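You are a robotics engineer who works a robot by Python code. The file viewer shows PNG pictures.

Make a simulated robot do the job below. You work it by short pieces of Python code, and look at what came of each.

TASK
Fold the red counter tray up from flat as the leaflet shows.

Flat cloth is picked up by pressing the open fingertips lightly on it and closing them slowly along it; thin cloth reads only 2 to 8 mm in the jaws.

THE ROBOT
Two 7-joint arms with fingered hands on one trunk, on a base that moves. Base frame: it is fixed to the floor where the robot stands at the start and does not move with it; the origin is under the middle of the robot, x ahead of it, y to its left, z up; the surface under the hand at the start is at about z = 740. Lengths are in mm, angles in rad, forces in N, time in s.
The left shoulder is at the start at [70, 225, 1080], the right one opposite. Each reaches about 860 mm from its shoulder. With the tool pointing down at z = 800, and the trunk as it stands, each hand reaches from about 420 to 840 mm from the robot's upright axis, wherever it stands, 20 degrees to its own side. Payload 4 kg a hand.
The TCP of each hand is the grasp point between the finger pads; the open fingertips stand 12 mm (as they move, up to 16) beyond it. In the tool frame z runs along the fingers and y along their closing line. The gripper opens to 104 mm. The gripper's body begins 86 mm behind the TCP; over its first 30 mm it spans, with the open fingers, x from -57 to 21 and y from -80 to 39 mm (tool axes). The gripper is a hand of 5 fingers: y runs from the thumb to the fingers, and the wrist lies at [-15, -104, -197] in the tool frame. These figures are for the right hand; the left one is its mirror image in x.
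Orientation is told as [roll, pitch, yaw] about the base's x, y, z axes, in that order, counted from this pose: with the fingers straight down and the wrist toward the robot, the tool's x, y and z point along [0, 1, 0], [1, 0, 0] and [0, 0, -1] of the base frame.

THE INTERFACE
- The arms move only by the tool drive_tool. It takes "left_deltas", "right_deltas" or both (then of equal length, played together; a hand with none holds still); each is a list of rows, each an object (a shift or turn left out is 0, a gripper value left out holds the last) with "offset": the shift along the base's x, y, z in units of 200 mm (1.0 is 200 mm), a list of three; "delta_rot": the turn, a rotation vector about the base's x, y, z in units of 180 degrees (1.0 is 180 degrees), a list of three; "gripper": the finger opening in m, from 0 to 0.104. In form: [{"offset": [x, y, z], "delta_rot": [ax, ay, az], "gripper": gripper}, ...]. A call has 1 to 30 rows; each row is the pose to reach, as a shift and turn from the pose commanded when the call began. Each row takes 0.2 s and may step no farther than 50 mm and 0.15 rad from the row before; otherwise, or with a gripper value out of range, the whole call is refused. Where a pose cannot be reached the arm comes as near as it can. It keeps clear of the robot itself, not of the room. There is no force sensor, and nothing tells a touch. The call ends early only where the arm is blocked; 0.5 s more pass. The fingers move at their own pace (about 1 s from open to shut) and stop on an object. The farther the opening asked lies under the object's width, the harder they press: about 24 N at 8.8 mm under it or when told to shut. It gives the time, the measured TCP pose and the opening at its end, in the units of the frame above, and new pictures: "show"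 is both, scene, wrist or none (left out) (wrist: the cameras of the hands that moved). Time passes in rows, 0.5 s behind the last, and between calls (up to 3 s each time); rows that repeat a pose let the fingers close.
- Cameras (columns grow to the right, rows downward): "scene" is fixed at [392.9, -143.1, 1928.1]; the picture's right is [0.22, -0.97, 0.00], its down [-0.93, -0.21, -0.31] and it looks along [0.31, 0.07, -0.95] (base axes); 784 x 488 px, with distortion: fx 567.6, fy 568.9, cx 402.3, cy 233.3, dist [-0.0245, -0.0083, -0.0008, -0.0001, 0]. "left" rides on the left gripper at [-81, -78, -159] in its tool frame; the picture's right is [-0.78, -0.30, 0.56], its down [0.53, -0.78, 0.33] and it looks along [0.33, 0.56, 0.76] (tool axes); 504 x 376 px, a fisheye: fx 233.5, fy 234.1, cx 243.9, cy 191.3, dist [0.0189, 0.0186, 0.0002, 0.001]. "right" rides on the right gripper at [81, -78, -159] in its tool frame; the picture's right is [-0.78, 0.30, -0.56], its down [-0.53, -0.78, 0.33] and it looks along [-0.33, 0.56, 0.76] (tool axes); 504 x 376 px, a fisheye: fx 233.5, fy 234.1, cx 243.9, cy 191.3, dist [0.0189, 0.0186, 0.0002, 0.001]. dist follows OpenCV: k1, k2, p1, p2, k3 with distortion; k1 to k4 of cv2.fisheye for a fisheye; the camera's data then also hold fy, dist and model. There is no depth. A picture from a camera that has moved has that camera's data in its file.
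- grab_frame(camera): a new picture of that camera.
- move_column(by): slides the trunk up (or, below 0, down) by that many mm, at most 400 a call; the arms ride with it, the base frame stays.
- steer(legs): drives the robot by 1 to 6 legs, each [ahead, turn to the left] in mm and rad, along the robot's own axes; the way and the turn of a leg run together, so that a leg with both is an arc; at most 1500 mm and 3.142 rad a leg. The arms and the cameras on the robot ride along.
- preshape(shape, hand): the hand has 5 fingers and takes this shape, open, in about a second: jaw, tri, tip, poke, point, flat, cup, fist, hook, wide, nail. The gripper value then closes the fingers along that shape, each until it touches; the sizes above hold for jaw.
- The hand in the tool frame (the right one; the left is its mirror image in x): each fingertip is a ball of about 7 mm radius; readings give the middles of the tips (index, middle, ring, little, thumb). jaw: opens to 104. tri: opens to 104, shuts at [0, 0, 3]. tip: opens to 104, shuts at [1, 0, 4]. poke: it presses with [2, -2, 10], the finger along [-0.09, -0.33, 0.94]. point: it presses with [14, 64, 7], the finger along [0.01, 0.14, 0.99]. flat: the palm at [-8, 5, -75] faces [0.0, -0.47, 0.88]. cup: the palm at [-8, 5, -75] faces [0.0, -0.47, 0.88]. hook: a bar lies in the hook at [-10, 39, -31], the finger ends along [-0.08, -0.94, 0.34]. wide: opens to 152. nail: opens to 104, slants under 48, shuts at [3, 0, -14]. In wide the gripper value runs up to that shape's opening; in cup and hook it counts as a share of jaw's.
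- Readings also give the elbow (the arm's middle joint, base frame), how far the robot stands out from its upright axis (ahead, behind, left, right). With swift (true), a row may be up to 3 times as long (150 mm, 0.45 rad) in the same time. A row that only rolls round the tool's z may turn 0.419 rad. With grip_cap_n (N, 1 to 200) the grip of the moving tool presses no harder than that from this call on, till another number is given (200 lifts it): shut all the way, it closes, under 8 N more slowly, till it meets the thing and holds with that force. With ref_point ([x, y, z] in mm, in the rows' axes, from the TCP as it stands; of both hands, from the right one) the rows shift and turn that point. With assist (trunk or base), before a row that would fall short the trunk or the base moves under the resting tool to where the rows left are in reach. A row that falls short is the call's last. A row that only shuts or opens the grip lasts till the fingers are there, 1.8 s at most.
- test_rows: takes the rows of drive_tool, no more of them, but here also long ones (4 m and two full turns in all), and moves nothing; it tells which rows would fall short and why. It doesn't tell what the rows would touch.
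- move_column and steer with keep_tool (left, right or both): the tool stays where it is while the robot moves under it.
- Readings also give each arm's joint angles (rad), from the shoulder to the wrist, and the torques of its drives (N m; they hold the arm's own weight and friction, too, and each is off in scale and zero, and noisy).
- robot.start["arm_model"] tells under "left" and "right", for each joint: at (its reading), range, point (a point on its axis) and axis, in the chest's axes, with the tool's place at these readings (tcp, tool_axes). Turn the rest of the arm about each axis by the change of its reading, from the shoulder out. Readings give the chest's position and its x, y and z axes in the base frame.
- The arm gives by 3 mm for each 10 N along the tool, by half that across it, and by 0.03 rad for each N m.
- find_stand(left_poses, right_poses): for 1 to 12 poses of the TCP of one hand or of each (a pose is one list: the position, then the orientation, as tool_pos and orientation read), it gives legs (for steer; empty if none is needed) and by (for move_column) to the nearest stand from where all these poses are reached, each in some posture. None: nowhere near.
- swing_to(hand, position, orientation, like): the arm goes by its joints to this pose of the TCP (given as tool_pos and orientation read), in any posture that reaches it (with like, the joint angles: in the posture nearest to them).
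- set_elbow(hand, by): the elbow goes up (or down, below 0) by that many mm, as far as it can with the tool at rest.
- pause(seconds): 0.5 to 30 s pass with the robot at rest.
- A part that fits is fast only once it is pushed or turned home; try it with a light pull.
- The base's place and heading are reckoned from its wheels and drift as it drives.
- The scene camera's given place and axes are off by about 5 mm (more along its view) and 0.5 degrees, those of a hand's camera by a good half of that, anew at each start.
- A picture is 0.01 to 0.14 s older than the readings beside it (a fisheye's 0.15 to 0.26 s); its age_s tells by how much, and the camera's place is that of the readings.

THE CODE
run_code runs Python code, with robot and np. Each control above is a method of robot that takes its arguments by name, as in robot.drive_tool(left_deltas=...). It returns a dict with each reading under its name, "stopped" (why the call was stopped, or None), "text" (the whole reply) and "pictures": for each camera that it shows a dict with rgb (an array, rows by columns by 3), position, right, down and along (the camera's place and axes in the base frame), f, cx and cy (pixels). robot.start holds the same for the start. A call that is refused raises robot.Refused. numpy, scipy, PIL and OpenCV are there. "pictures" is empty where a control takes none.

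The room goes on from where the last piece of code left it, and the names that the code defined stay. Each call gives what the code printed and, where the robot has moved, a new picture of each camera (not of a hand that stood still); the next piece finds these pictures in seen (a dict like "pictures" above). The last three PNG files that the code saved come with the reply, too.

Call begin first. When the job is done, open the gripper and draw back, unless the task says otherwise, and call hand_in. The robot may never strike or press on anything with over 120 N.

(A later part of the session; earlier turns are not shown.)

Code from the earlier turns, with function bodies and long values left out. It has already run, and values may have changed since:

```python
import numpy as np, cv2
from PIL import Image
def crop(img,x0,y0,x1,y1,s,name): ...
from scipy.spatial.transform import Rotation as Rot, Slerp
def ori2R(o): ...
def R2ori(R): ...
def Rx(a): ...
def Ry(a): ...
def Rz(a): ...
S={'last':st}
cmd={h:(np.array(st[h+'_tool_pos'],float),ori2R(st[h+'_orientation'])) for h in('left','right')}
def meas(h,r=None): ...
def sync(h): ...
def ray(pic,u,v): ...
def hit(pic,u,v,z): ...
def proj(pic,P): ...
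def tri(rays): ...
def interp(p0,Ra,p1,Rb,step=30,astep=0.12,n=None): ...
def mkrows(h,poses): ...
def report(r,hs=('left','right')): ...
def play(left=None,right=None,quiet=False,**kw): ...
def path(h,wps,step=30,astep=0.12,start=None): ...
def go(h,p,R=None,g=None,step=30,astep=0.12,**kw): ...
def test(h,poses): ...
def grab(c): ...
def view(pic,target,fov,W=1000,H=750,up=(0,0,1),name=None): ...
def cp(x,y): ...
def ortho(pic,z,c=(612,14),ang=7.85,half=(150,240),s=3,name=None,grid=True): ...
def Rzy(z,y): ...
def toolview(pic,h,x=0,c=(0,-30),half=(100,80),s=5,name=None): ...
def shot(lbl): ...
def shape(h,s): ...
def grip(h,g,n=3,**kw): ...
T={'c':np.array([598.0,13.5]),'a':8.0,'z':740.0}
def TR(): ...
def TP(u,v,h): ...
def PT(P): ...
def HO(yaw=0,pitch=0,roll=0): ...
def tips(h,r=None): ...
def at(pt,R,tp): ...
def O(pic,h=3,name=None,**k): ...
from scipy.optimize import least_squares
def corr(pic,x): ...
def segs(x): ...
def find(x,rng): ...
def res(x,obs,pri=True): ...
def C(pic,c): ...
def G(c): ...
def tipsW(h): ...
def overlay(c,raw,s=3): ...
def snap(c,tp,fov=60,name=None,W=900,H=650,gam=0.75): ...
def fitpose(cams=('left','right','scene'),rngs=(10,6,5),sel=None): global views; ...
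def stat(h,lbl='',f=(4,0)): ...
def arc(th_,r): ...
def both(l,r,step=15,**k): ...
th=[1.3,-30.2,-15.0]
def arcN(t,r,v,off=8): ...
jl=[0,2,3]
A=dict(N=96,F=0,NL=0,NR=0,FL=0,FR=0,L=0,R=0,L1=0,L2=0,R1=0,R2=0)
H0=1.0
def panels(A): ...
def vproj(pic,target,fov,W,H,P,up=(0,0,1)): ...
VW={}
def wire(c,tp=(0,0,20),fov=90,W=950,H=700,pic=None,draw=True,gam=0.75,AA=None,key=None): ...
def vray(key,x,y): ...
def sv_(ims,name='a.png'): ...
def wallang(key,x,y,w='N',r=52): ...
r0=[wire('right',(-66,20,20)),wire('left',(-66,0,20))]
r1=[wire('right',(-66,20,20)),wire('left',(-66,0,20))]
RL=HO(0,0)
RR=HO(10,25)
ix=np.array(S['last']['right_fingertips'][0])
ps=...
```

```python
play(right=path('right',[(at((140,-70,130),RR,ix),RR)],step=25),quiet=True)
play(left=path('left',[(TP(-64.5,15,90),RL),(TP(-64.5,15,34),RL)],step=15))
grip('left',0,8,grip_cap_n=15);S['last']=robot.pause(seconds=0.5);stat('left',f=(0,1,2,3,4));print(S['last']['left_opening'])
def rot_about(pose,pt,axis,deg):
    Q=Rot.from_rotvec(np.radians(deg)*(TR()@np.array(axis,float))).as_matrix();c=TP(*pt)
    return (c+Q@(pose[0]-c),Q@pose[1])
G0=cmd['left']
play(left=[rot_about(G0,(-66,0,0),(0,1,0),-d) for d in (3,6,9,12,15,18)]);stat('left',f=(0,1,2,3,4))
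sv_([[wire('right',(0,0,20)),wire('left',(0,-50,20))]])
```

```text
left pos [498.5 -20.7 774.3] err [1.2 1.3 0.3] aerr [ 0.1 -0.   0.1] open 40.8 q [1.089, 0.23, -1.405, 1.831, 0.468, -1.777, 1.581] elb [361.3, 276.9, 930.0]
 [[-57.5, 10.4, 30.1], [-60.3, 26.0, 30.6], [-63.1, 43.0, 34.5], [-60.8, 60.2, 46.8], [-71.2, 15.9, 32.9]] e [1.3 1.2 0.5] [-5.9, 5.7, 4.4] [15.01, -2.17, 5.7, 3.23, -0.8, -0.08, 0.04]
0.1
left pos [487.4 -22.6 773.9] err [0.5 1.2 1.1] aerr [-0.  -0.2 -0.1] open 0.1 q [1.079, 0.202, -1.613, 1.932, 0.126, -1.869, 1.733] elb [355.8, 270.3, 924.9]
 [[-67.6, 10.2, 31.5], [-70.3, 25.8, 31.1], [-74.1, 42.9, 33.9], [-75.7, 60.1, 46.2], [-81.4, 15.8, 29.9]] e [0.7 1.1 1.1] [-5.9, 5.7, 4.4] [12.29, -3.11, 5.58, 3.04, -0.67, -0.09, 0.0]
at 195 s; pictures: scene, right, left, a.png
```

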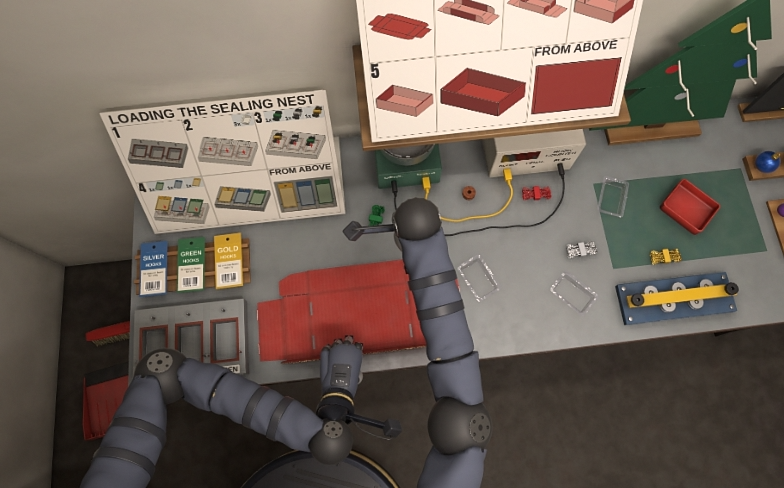

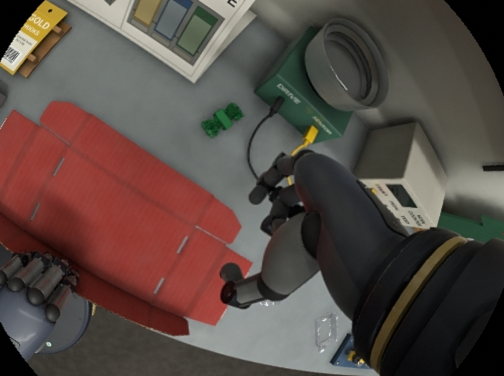

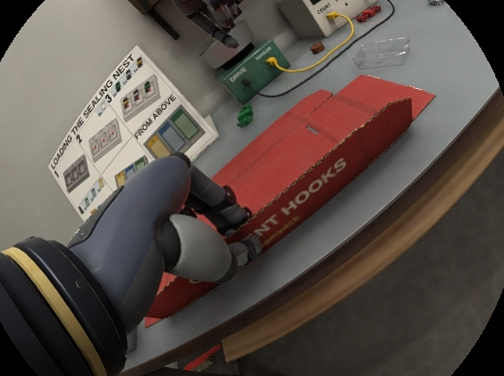

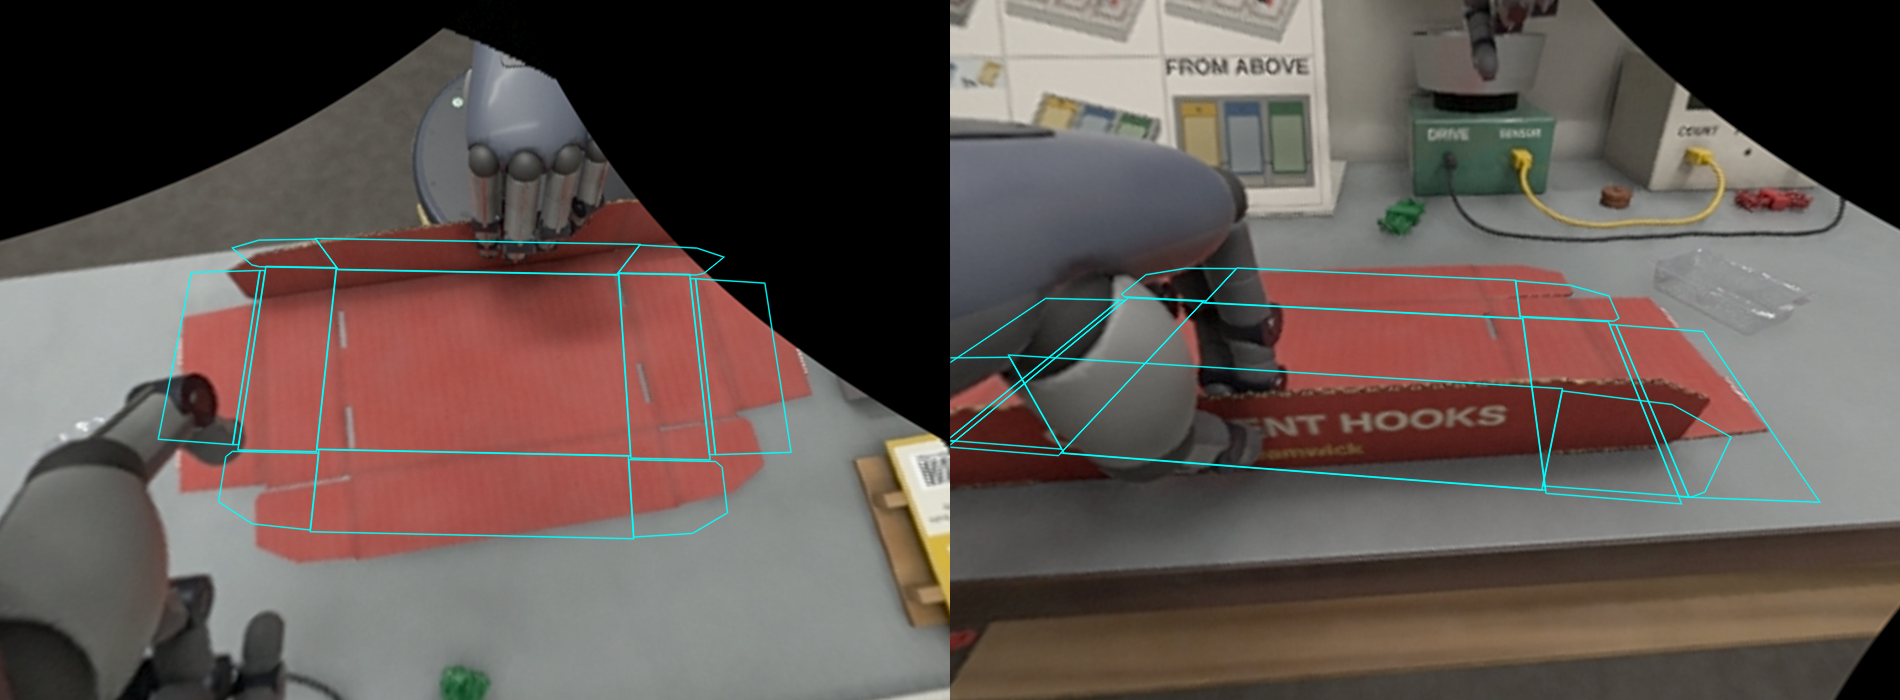

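```python
def fit6(obs,x0=None,free=(0,1,2,3,4,5)):
    x=np.zeros(6) if x0 is None else np.array(x0,float)
    def f(y):
        z=x.copy();z[list(free)]=y;Q=Rot.from_euler('xyz',z[3:],degrees=True).as_matrix();out=[]
        for key,px,pt in obs:
            o,d=vray(key,*px);out+=list(np.cross(Q@np.array(pt,float)+z[:3]-o,d))
        return np.array(out)
    s=least_squares(f,x[list(free)]);x[list(free)]=s.x
    print('fit',x.round(1),'res',np.linalg.norm(s.fun.reshape(-1,3),axis=1).round(1));return x
obs=[('right',(342,329),(-35,-101.5,1.5)),('right',(350,427),(35,-101.5,1.5)),('right',(643,383),(35,101.5,1.5)),('right',(358,558),(118,-104,1.5)),('right',(680,506),(118,104,1.5)),('right',(181,491),(61.5,-213.6,1.5)),('right',(810,394),(61.5,213.6,1.5)),('left',(540,325),(35,-101.5,1.5)),('left',(698,298),(61.5,-213.6,1.5)),('left',(820,430),(-61.5,-213.6,1.5))]
x6=fit6(obs)
```

```text
fit [-1.2 10.5  2.7  0.1  0.1  9.8] res [0.2 0.6 0.9 0.9 1.3 1.1 1.  1.2 0.7 0.2]
at 195 s; pictures: none, as the robot has not moved
```

```python
def setT(x6):
    c=TP(x6[0],x6[1],0)[:2];T['c']=c;T['a']+=x6[5];print(T)
setT(x6)
y=fitpose(cams=('right','scene'),sel=lambda p:p[0]>-60);T['c']=y[:2].copy();T['a']=y[2]
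stat('left',f=(0,1,2,3,4))
p,R=cmd['left']
play(left=[(p-[0,0,1.5],R),(p-[0,0,3.5],R)],quiet=True);stat('left',f=(0,1,2,3,4))
G0=cmd['left']
play(left=[rot_about(G0,(-66,0,0),(0,1,0),-d) for d in (3,6,9,12,15,18)]);stat('left',f=(0,1,2,3,4))
sv_([[wire('right',(0,0,20)),wire('left',(0,-50,20))]])
```

```text
{'c': array([560.41104853, -15.17164331]), 'a': np.float64(20.0187104014165), 'z': 740.0}
pose [560.9 -14.6  20.1] [34, 29] 0.93
 [[-66.2, 10.7, 31.5], [-66.2, 26.6, 31.1], [-67.0, 44.1, 33.9], [-65.6, 61.3, 46.2], [-78.9, 18.7, 29.9]] e [0.9 1.  1.1] [-5.9, 5.7, 4.4] [12.29, -3.11, 5.58, 3.04, -0.67, -0.09, 0.0]
 [[-68.1, 9.4, 29.3], [-68.2, 25.3, 28.9], [-69.0, 42.8, 31.8], [-67.7, 60.0, 44.1], [-80.4, 16.8, 27.6]] e [-1.  -0.3  2.4] [-5.9, 5.7, 4.4] [10.36, -2.72, 4.02, 2.22, -0.09, 0.07, 0.0]
left pos [477.5 -27.3 768.1] err [-1.2 -0.5  2.3] aerr [ 0.2 -0.  -0.2] open 0.1 q [1.077, 0.108, -1.847, 1.888, -0.171, -2.018, 1.812] elb [356.6, 241.5, 918.7]
 [[-76.6, 9.7, 27.5], [-76.5, 25.6, 27.2], [-78.1, 43.1, 29.7], [-80.5, 60.3, 41.9], [-87.8, 17.1, 22.2]] e [-1.3 -0.1  2.3] [-5.9, 5.7, 4.4] [11.14, -2.19, 4.06, 1.76, -0.34, -0.04, 0.05]
at 197 s; pictures: scene, left, a.png
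```

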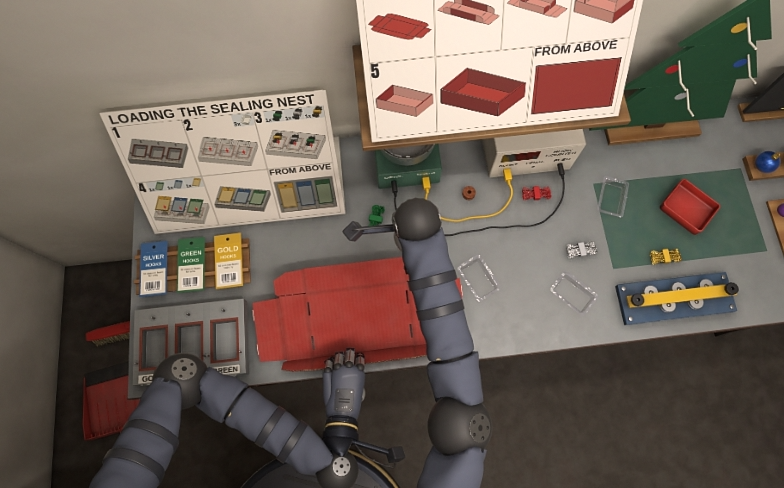

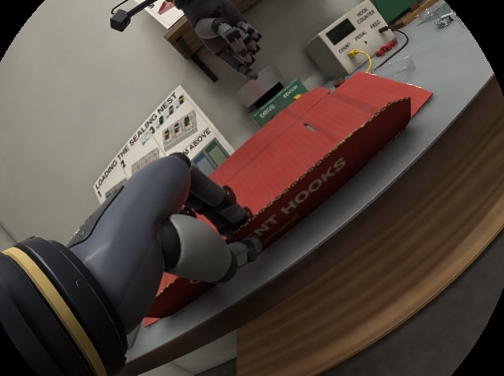

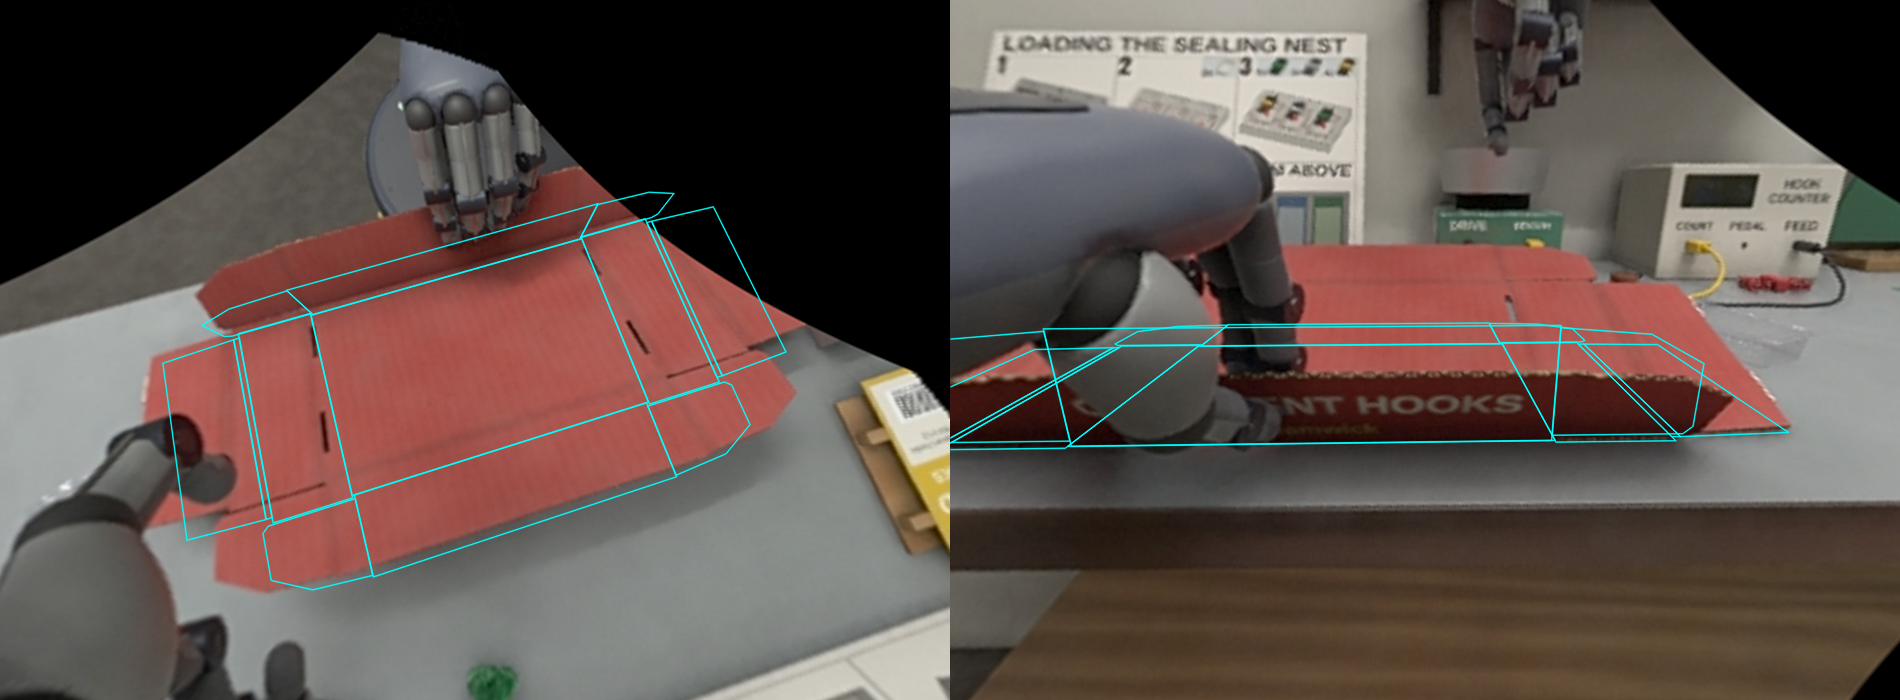

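```python
obs=[('right',(325,431),(35,-101.5,1.5)),('right',(638,337),(35,101.5,1.5)),('right',(325,486),(67.5,-105,1.5)),('right',(668,377),(67.5,105,1.5)),('left',(561,308),(35,-101.5,1.5)),('left',(737,285),(61.5,-213.6,1.5)),('left',(840,427),(-61.5,-213.6,1.5))]
x6=fit6(obs)
Q=Rot.from_euler('xyz',x6[3:],degrees=True).as_matrix()
print('far edge',Q@[118,-70,0]+x6[:3],'near crease',Q@[-66,-70,0]+x6[:3])
print(tips('right').round(1))
```

```text
fit [ -4.7  -1.7  25.8   0.9 -20.   -0.7] res [0.4 0.6 1.5 0.6 1.8 4.1 2.8]
far edge [105.69523158 -72.96949977  65.12356617] near crease [-67.20777612 -70.98025895   2.22211269]
[[ 121.8 -101.9  132.7]
 [ 103.3 -110.4  186.2]
 [ 104.  -126.4  195.6]
 [ 105.4 -137.9  201.9]
 [  56.  -102.3  164.4]]
at 197 s; pictures: none, as the robot has not moved
```

```python
play(left=[rot_about(G0,(-66,0,0),(0,1,0),-d) for d in (16,14,12,10.5)],quiet=True)
RR=HO(0,25);ix=np.array([0,35.7,-6.4])
ps=path('right',[(at((135,-65,110),RR,ix),RR),(at((135,-65,45),RR,ix),RR)],step=15)
play(right=ps);stat('right',f=(0,4))
sv_([[wire('right',(60,0,20),draw=False),wire('left',(50,-50,20),fov=70,draw=False)]])
```

```text
right pos [676.7 -41.5 795. ] err [-0.4 -0.2  0.7] aerr [-0.  -0.2  0.2] open 57.9 q [1.34, -0.028, -1.101, 0.559, 1.011, -1.405, 0.168] elb [392.9, -196.0, 1014.6]
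 [[134.6, -64.9, 45.8], [68.7, -65.5, 77.5]] e [-0.5 -0.   0.7] [0.0, 35.7, -6.4] [23.78, 0.6, 0.98, 3.43, -0.01, 0.63, -0.2]
at 200 s; pictures: scene, right, left, a.png
```

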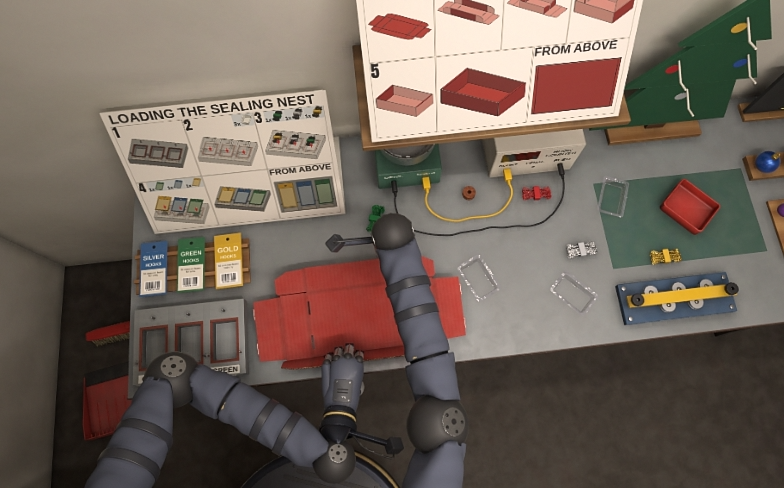

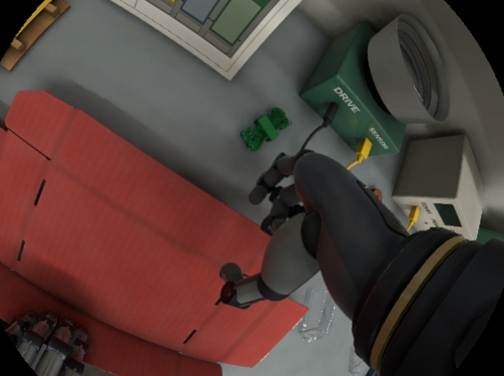

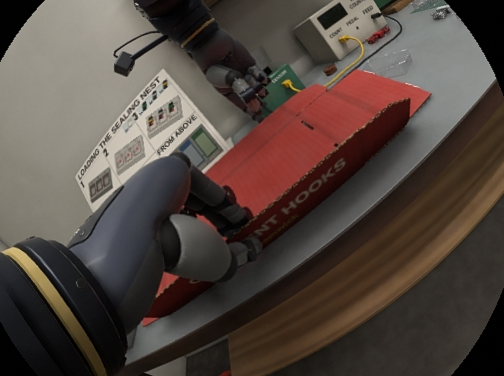

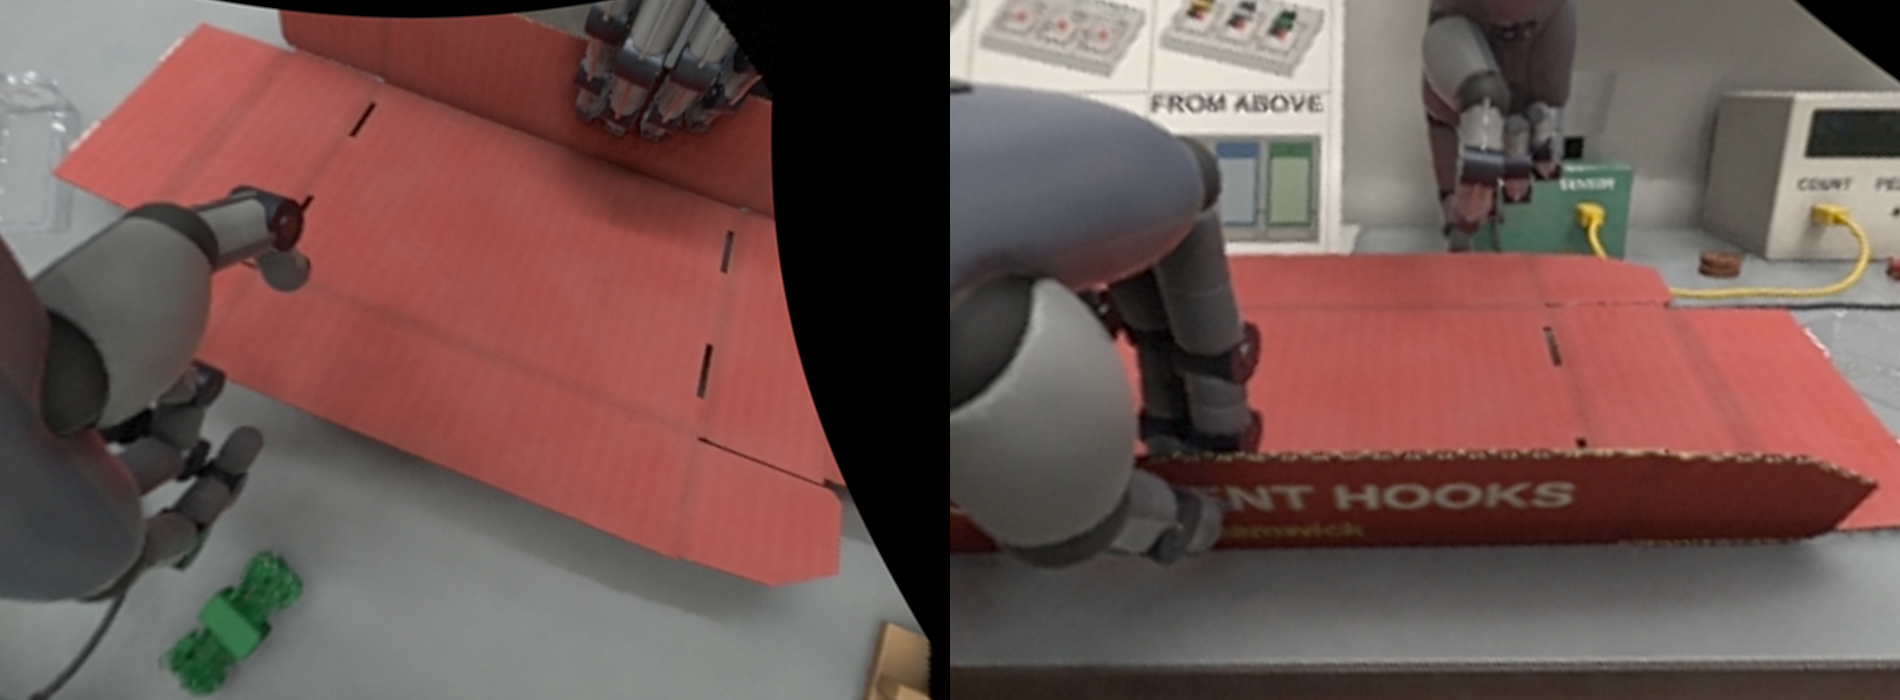

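```python
obs=[('right',(363,119),(-35,-101.5,1.5)),('right',(728,252),(-35,101.5,1.5)),('right',(705,371),(35,101.5,1.5)),('right',(680,557),(118,104,1.5)),('right',(54,175),(61.5,-213.6,1.5)),('right',(204,23),(-61.5,-213.6,1.5)),('left',(602,346),(35,-101.5,1.5)),('left',(838,311),(61.5,-213.6,1.5))]
x6=fit6(obs)
Q=Rot.from_euler('xyz',x6[3:],degrees=True).as_matrix()
E=Q@[118,-65,0]+x6[:3]
print('far edge',E,'near crease',Q@[-66,-70,0]+x6[:3])
print(tri([vray('right',680,557),(np.array([0,0,0.]),np.array([0,0,1.]))])[0] if False else '')
o,d=vray('left',510,253);print(o+d*(E[0]-o[0])/d[0])
```

```text
fit [ -2.2  -0.8  16.5  -0.1 -15.4   0.1] res [0.1 0.3 0.9 1.1 1.8 0.3 1.5 0.8]
far edge [111.68117036 -65.62044462  47.92649316] near crease [-65.71693941 -70.96689853  -0.8825847 ]

[111.68117036 -69.25012665  49.58334144]
at 200 s; pictures: none, as the robot has not moved
```

```python
play(right=path('right',[(at((132,-65,34),RR,ix),RR),(at((100,-65,34),RR,ix),RR)],step=5));stat('right',f=(0,4))
r0=[wire('right',(90,-30,30),fov=70,draw=False),wire('left',(50,-50,20),fov=70,draw=False)]
play(right=path('right',[(at((103,-65,22),RR,ix),RR),(at((105,-65,15),RR,ix),RR)],step=3),left=[rot_about(G0,(-66,0,0),(0,1,0),-d) for d in (9,7.5,6,4.5,3,1.5,0)],quiet=True)
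grip('left',40,4);stat('right',f=(0,4))
r1=[wire('right',(90,-30,30),fov=70,draw=False),wire('left',(50,-50,20),fov=70,draw=False)]
sv_([r0,r1])
```

```text
right pos [644.6 -53.3 783.2] err [ 0.4  0.  -0.1] aerr [-0.  -0.2  0.1] open 57.9 q [1.243, 0.124, -1.103, 0.892, 0.984, -1.473, 0.311] elb [386.6, -248.7, 984.9]
 [[100.4, -65.1, 34.0], [34.5, -65.5, 65.7]] e [ 0.3 -0.1 -0.1] [0.0, 35.7, -6.4] [23.54, -0.2, 2.0, 3.99, 0.0, 0.31, -0.08]
 [[106.3, -64.9, 15.2], [39.8, -65.1, 46.6]] e [ 0.7  0.3 -0.2] [-0.2, 36.1, -6.9] [22.93, 0.02, 1.62, 3.47, -0.08, 0.54, -0.18]
at 207 s; pictures: scene, right, left, a.png
```

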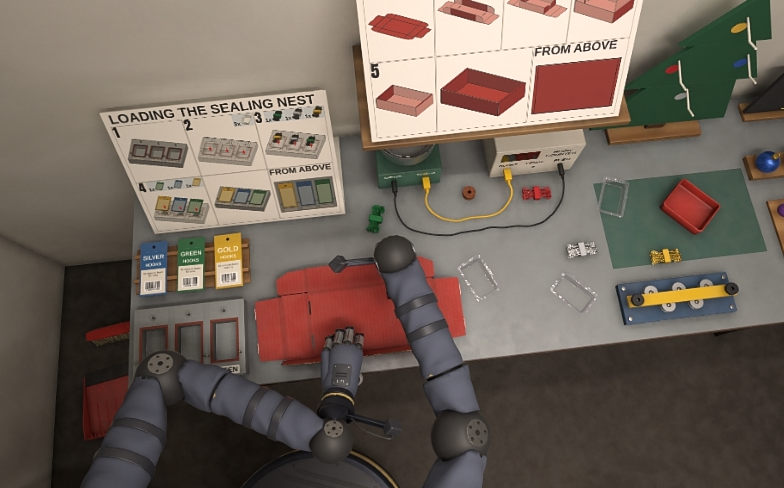

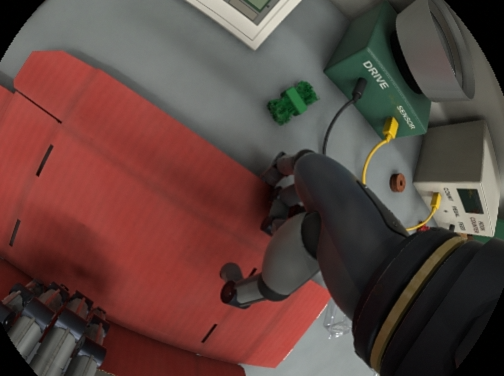

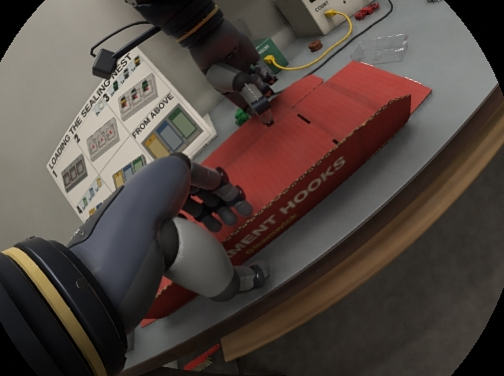

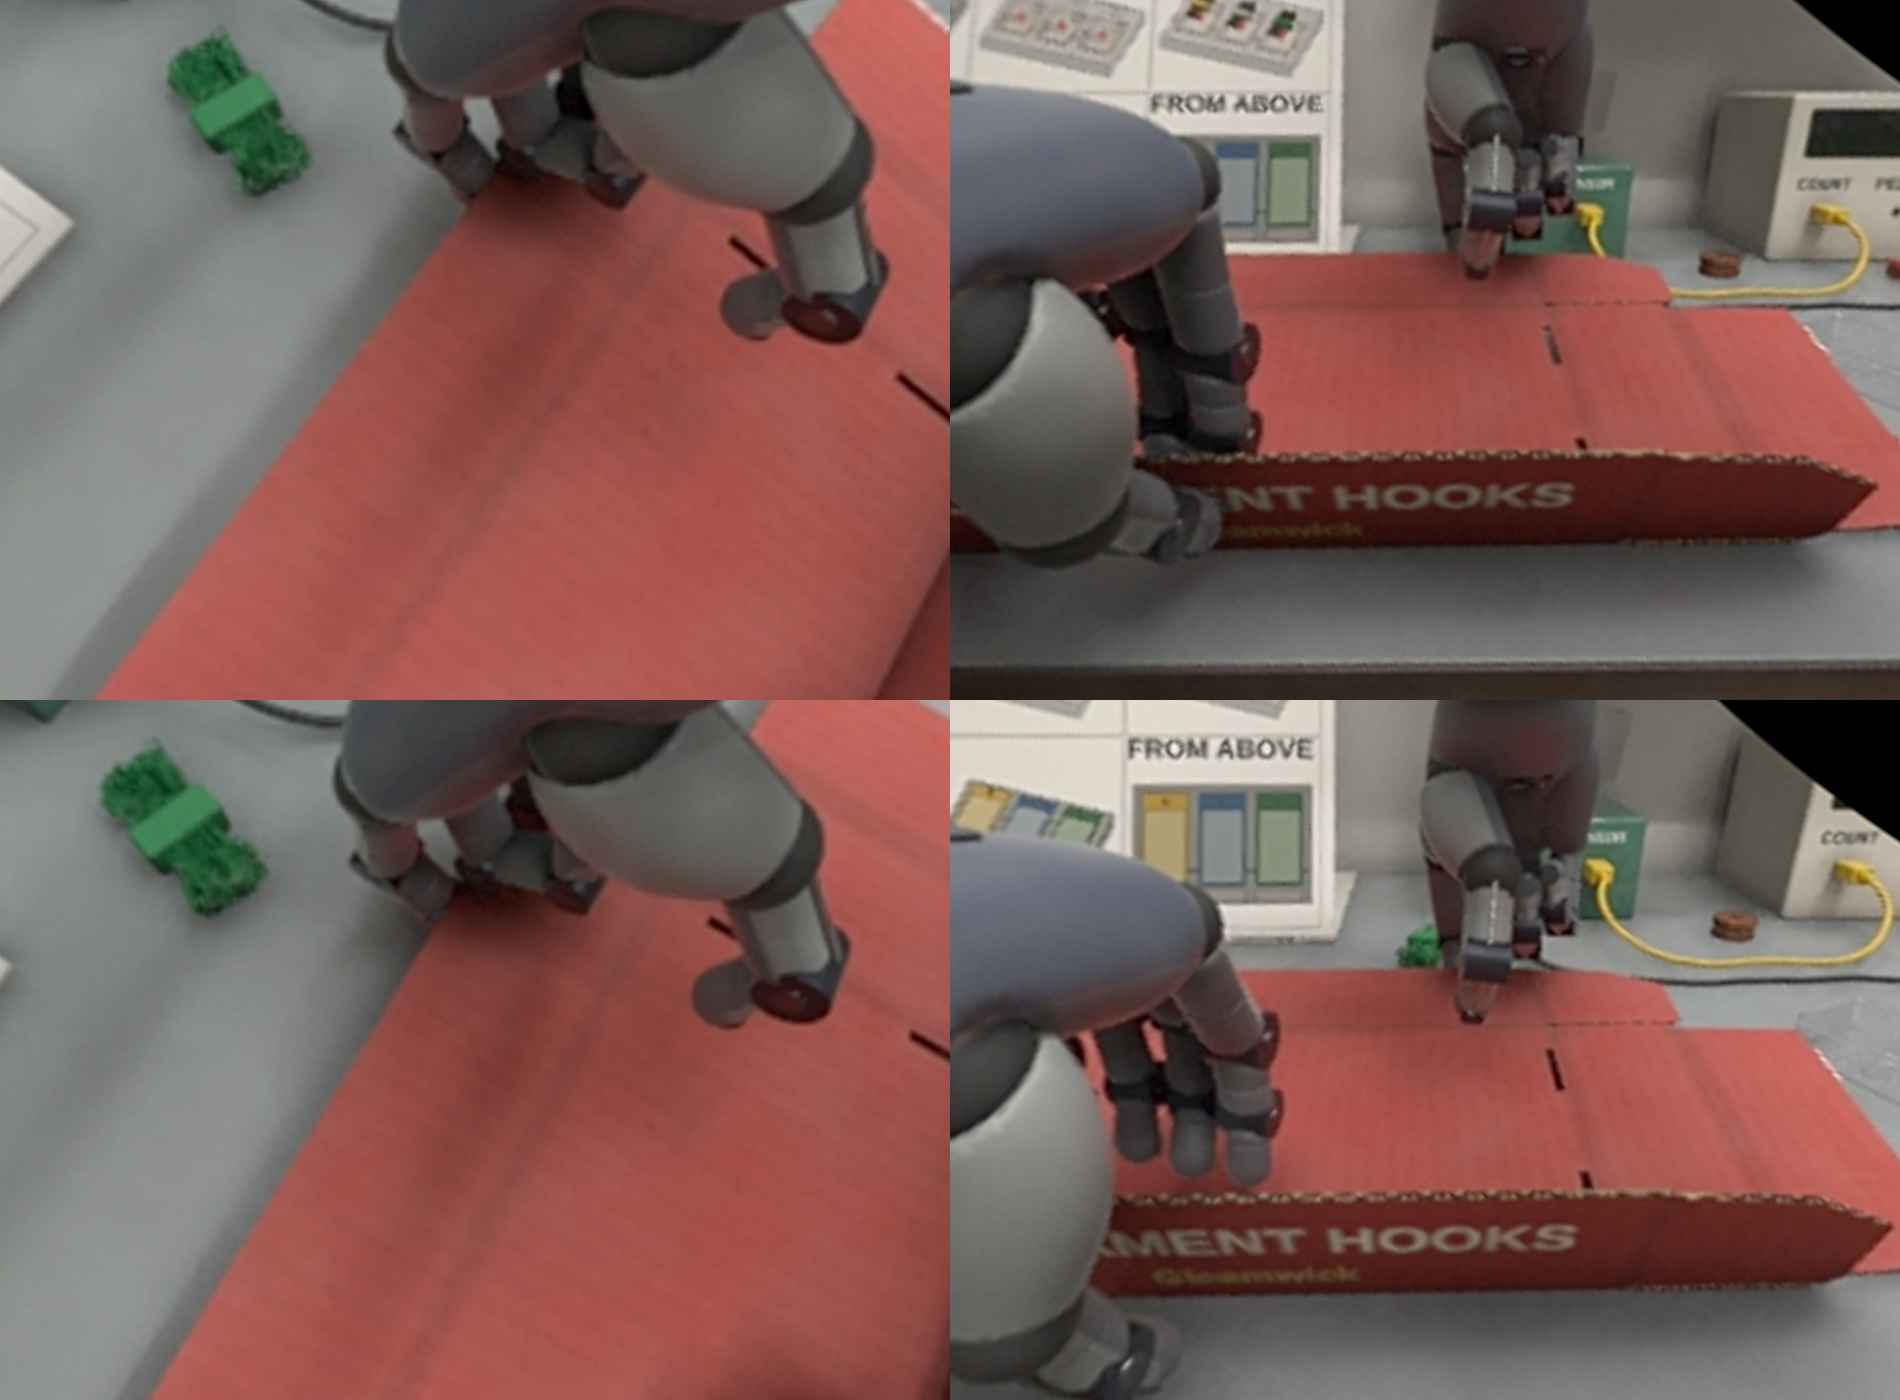

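```python
RL=HO(-85,0)
play(left=path('left',[(TP(-72,25,85),HO(-10,-10))],step=15),quiet=True)
play(left=path('left',[(TP(-45,35,85),HO(-50,0),2),(at((-10,25,75),RL,jl),RL,2)],step=15),grip_cap_n=200)
grip('left',2,4);print(S['last']['left_fingertips'])
go('left',at((15,25,30),RL,jl),RL,step=12,quiet=True)
go('left',at((15,25,3),RL,jl),RL,step=3,quiet=True);stat('left',f=(0,1,2,3,4));stat('right',f=(0,4))
A['F']=28
sv_([[wire('right',(40,0,20)),wire('left',(0,-20,20))]])
```

```text
left pos [542.3   7.6 818.2] err [0.2 0.3 0.2] aerr [-0.2 -0.2 -0.2] open 0.2 q [1.243, 0.527, -1.323, 1.667, 1.326, -1.023, -0.054] elb [351.9, 373.6, 988.6]
[[-7.0, 3.7, 3.4], [11.8, 1.5, 2.8], [26.3, 4.1, 0.9], [43.4, 5.8, -11.9], [1.9, 0.2, -0.2]]
 [[7.6, 20.0, 10.0], [27.2, 23.1, 11.3], [41.9, 21.7, 13.3], [58.9, 21.7, 26.2], [17.2, 23.5, 14.2]] e [ 0.5 -3.4  8. ] [-8.0, 2.8, 4.0] [9.81, 0.09, 1.63, 1.66, -0.14, -0.77, -0.08]
 [[105.1, -65.6, 13.1], [38.3, -65.5, 46.2]] e [-1.  -0.2 -0.8] [-0.4, 37.1, -5.9] [26.67, -1.03, 2.21, 4.82, -0.05, 0.85, -0.18]
at 216 s; pictures: scene, left, a.png
```

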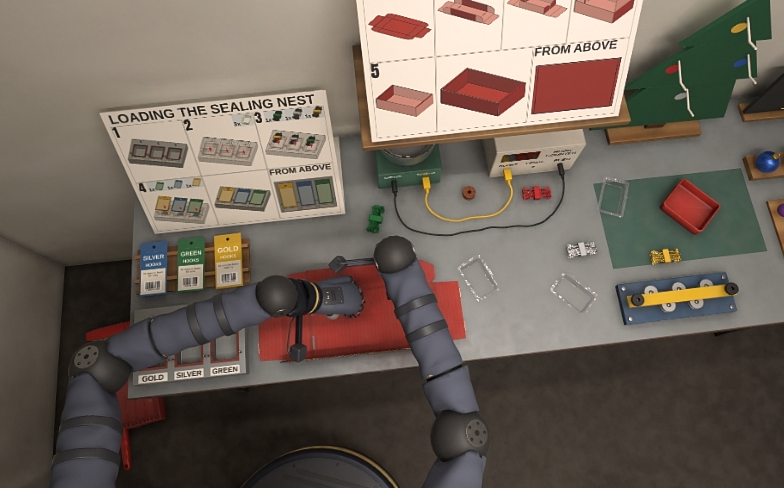

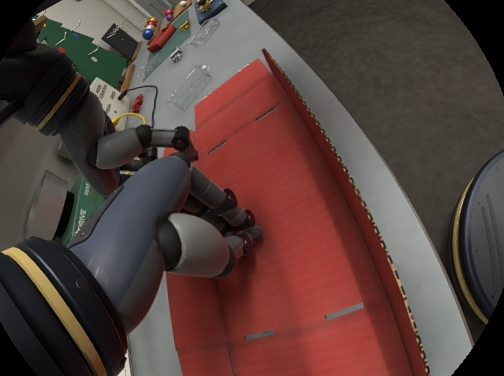

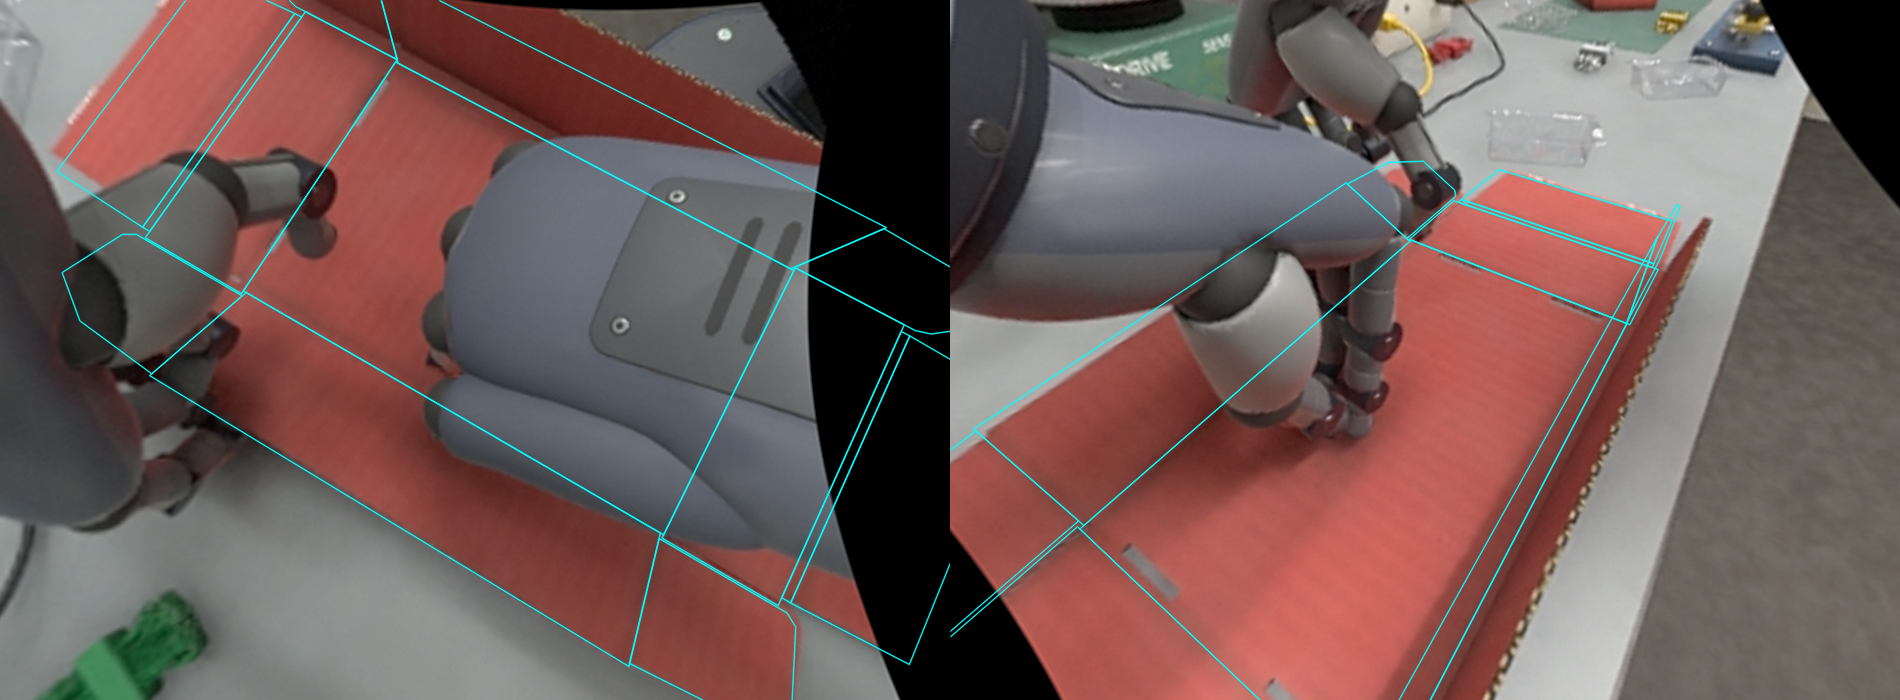

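```python
obs=[('left',(200,572),(35,101.5,1.5)),('left',(509,262),(35,-101.5,1.5)),('left',(625,305),(-35,-101.5,1.5)),('right',(370,103),(-35,-101.5,1.5)),('right',(52,153),(61.5,-213.6,1.5))]
x6=fit6(obs,free=(0,1,5))
setT(x6)
print(wallang('left',600,570),wallang('left',740,275))
def arcF(t,r,v,off=8): a=np.radians(t);return (66+r*np.cos(a)+off*np.sin(a),v,1+r*np.sin(a)-off*np.cos(a))
print(tips('right')[0], arcF(28,42,-63))
play(right=[(at(arcF(t,42,-63),RR,ix),RR) for t in np.arange(34,77,7)],quiet=True);stat('right',f=(0,4));stat('left',f=(0,1,2,3,4))
A['F']=76
sv_([[wire('right',(40,0,20)),wire('left',(0,-20,20))]])
```

```text
fit [-4.1 -2.   0.   0.   0.  -0.5] res [1.7 1.3 0.6 1.1 2.8]
{'c': array([557.77108643, -17.83014217]), 'a': np.float64(19.61376699634768), 'z': 740.0}
[79.8, -75.7] [78.6, -73.3]
[109.68630134 -62.72574863  13.1078602 ] (np.float64(106.83957140236205), -63, np.float64(13.654224894135996))
 [[85.8, -61.5, 41.5], [18.7, -62.1, 72.9]] e [0.7 1.8 1.4] [-0.3, 36.7, -7.0] [23.14, 0.16, 2.18, 3.56, 0.25, 0.17, -0.28]
 [[10.3, 23.8, 9.1], [29.9, 27.0, 10.4], [44.5, 25.8, 12.4], [61.6, 25.9, 25.3], [19.9, 27.4, 13.3]] e [-0.7 -1.7  7.1] [-8.0, 2.8, 4.0] [9.34, 0.67, 1.76, 1.15, -0.54, -0.71, -0.17]
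at 217 s; pictures: scene, right, a.png
```

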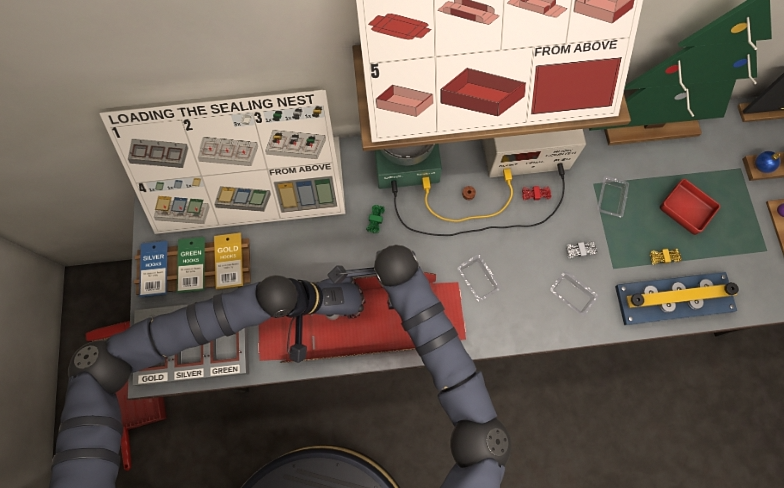

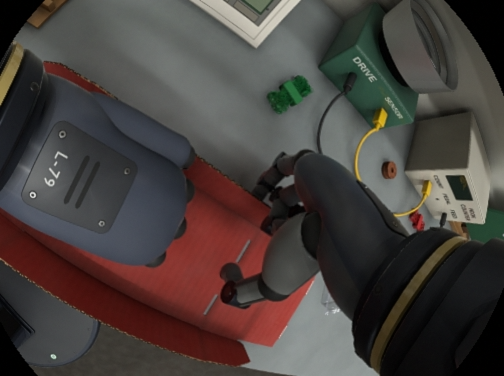

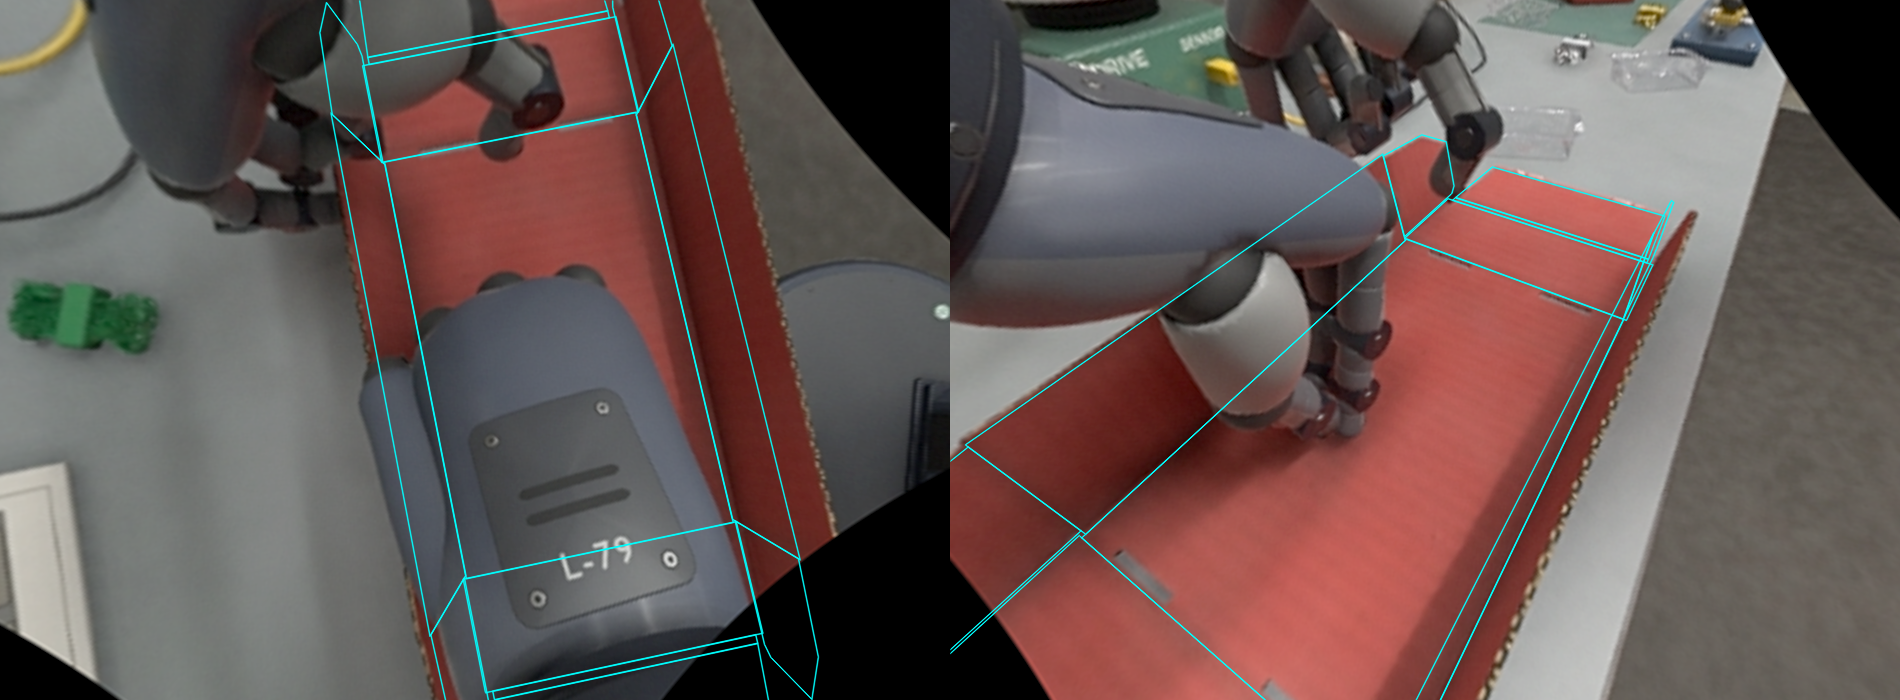

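```python
play(right=[(at(arcF(t,42,-63),RR,ix),RR) for t in (65,55,45,35,28)],quiet=True)
play(left=path('left',[(at((17,27,25),RL,jl),RL),(at((-30,25,25),RL,jl),RL),(at((-30,25,13),RL,jl),RL)],step=12),quiet=True)
go('left',at((-30,25,1),RL,jl),RL,step=3,quiet=True);stat('left',f=(0,1,2,3,4))
play(right=[(at(arcF(t,42,-60),RR,ix),RR) for t in np.arange(36,101,8)],quiet=True);stat('right',f=(0,4));stat('left',f=(0,1,2,3,4))
A['F']=100;A['N']=78
sv_([[wire('right',(20,-20,20)),wire('left',(0,-20,20))]])
```

```text
[[-36.3, 23.6, 8.9], [-17.7, 25.5, 10.3], [-3.0, 24.3, 12.3], [14.1, 24.4, 25.2], [-27.6, 26.2, 13.0]] e [ 0.6 -1.   9. ] [-6.9, 1.7, 4.1] [8.33, 0.38, 1.14, 0.34, -0.5, -0.86, -0.23]
 [[66.8, -60.2, 43.9], [-0.1, -61.3, 76.0]] e [-0.8 -0.3  0.6] [0.0, 36.8, -6.2] [21.86, -0.28, 2.5, 3.58, 0.18, -0.2, -0.27]
 [[-36.3, 23.2, 8.7], [-17.7, 25.2, 10.1], [-3.0, 24.0, 12.0], [14.1, 24.1, 24.9], [-27.6, 25.9, 12.8]] e [ 0.6 -1.3  8.8] [-6.9, 1.7, 4.1] [9.01, 1.27, 0.51, 0.26, -0.72, -1.05, -0.18]
at 224 s; pictures: scene, right, left, a.png
```

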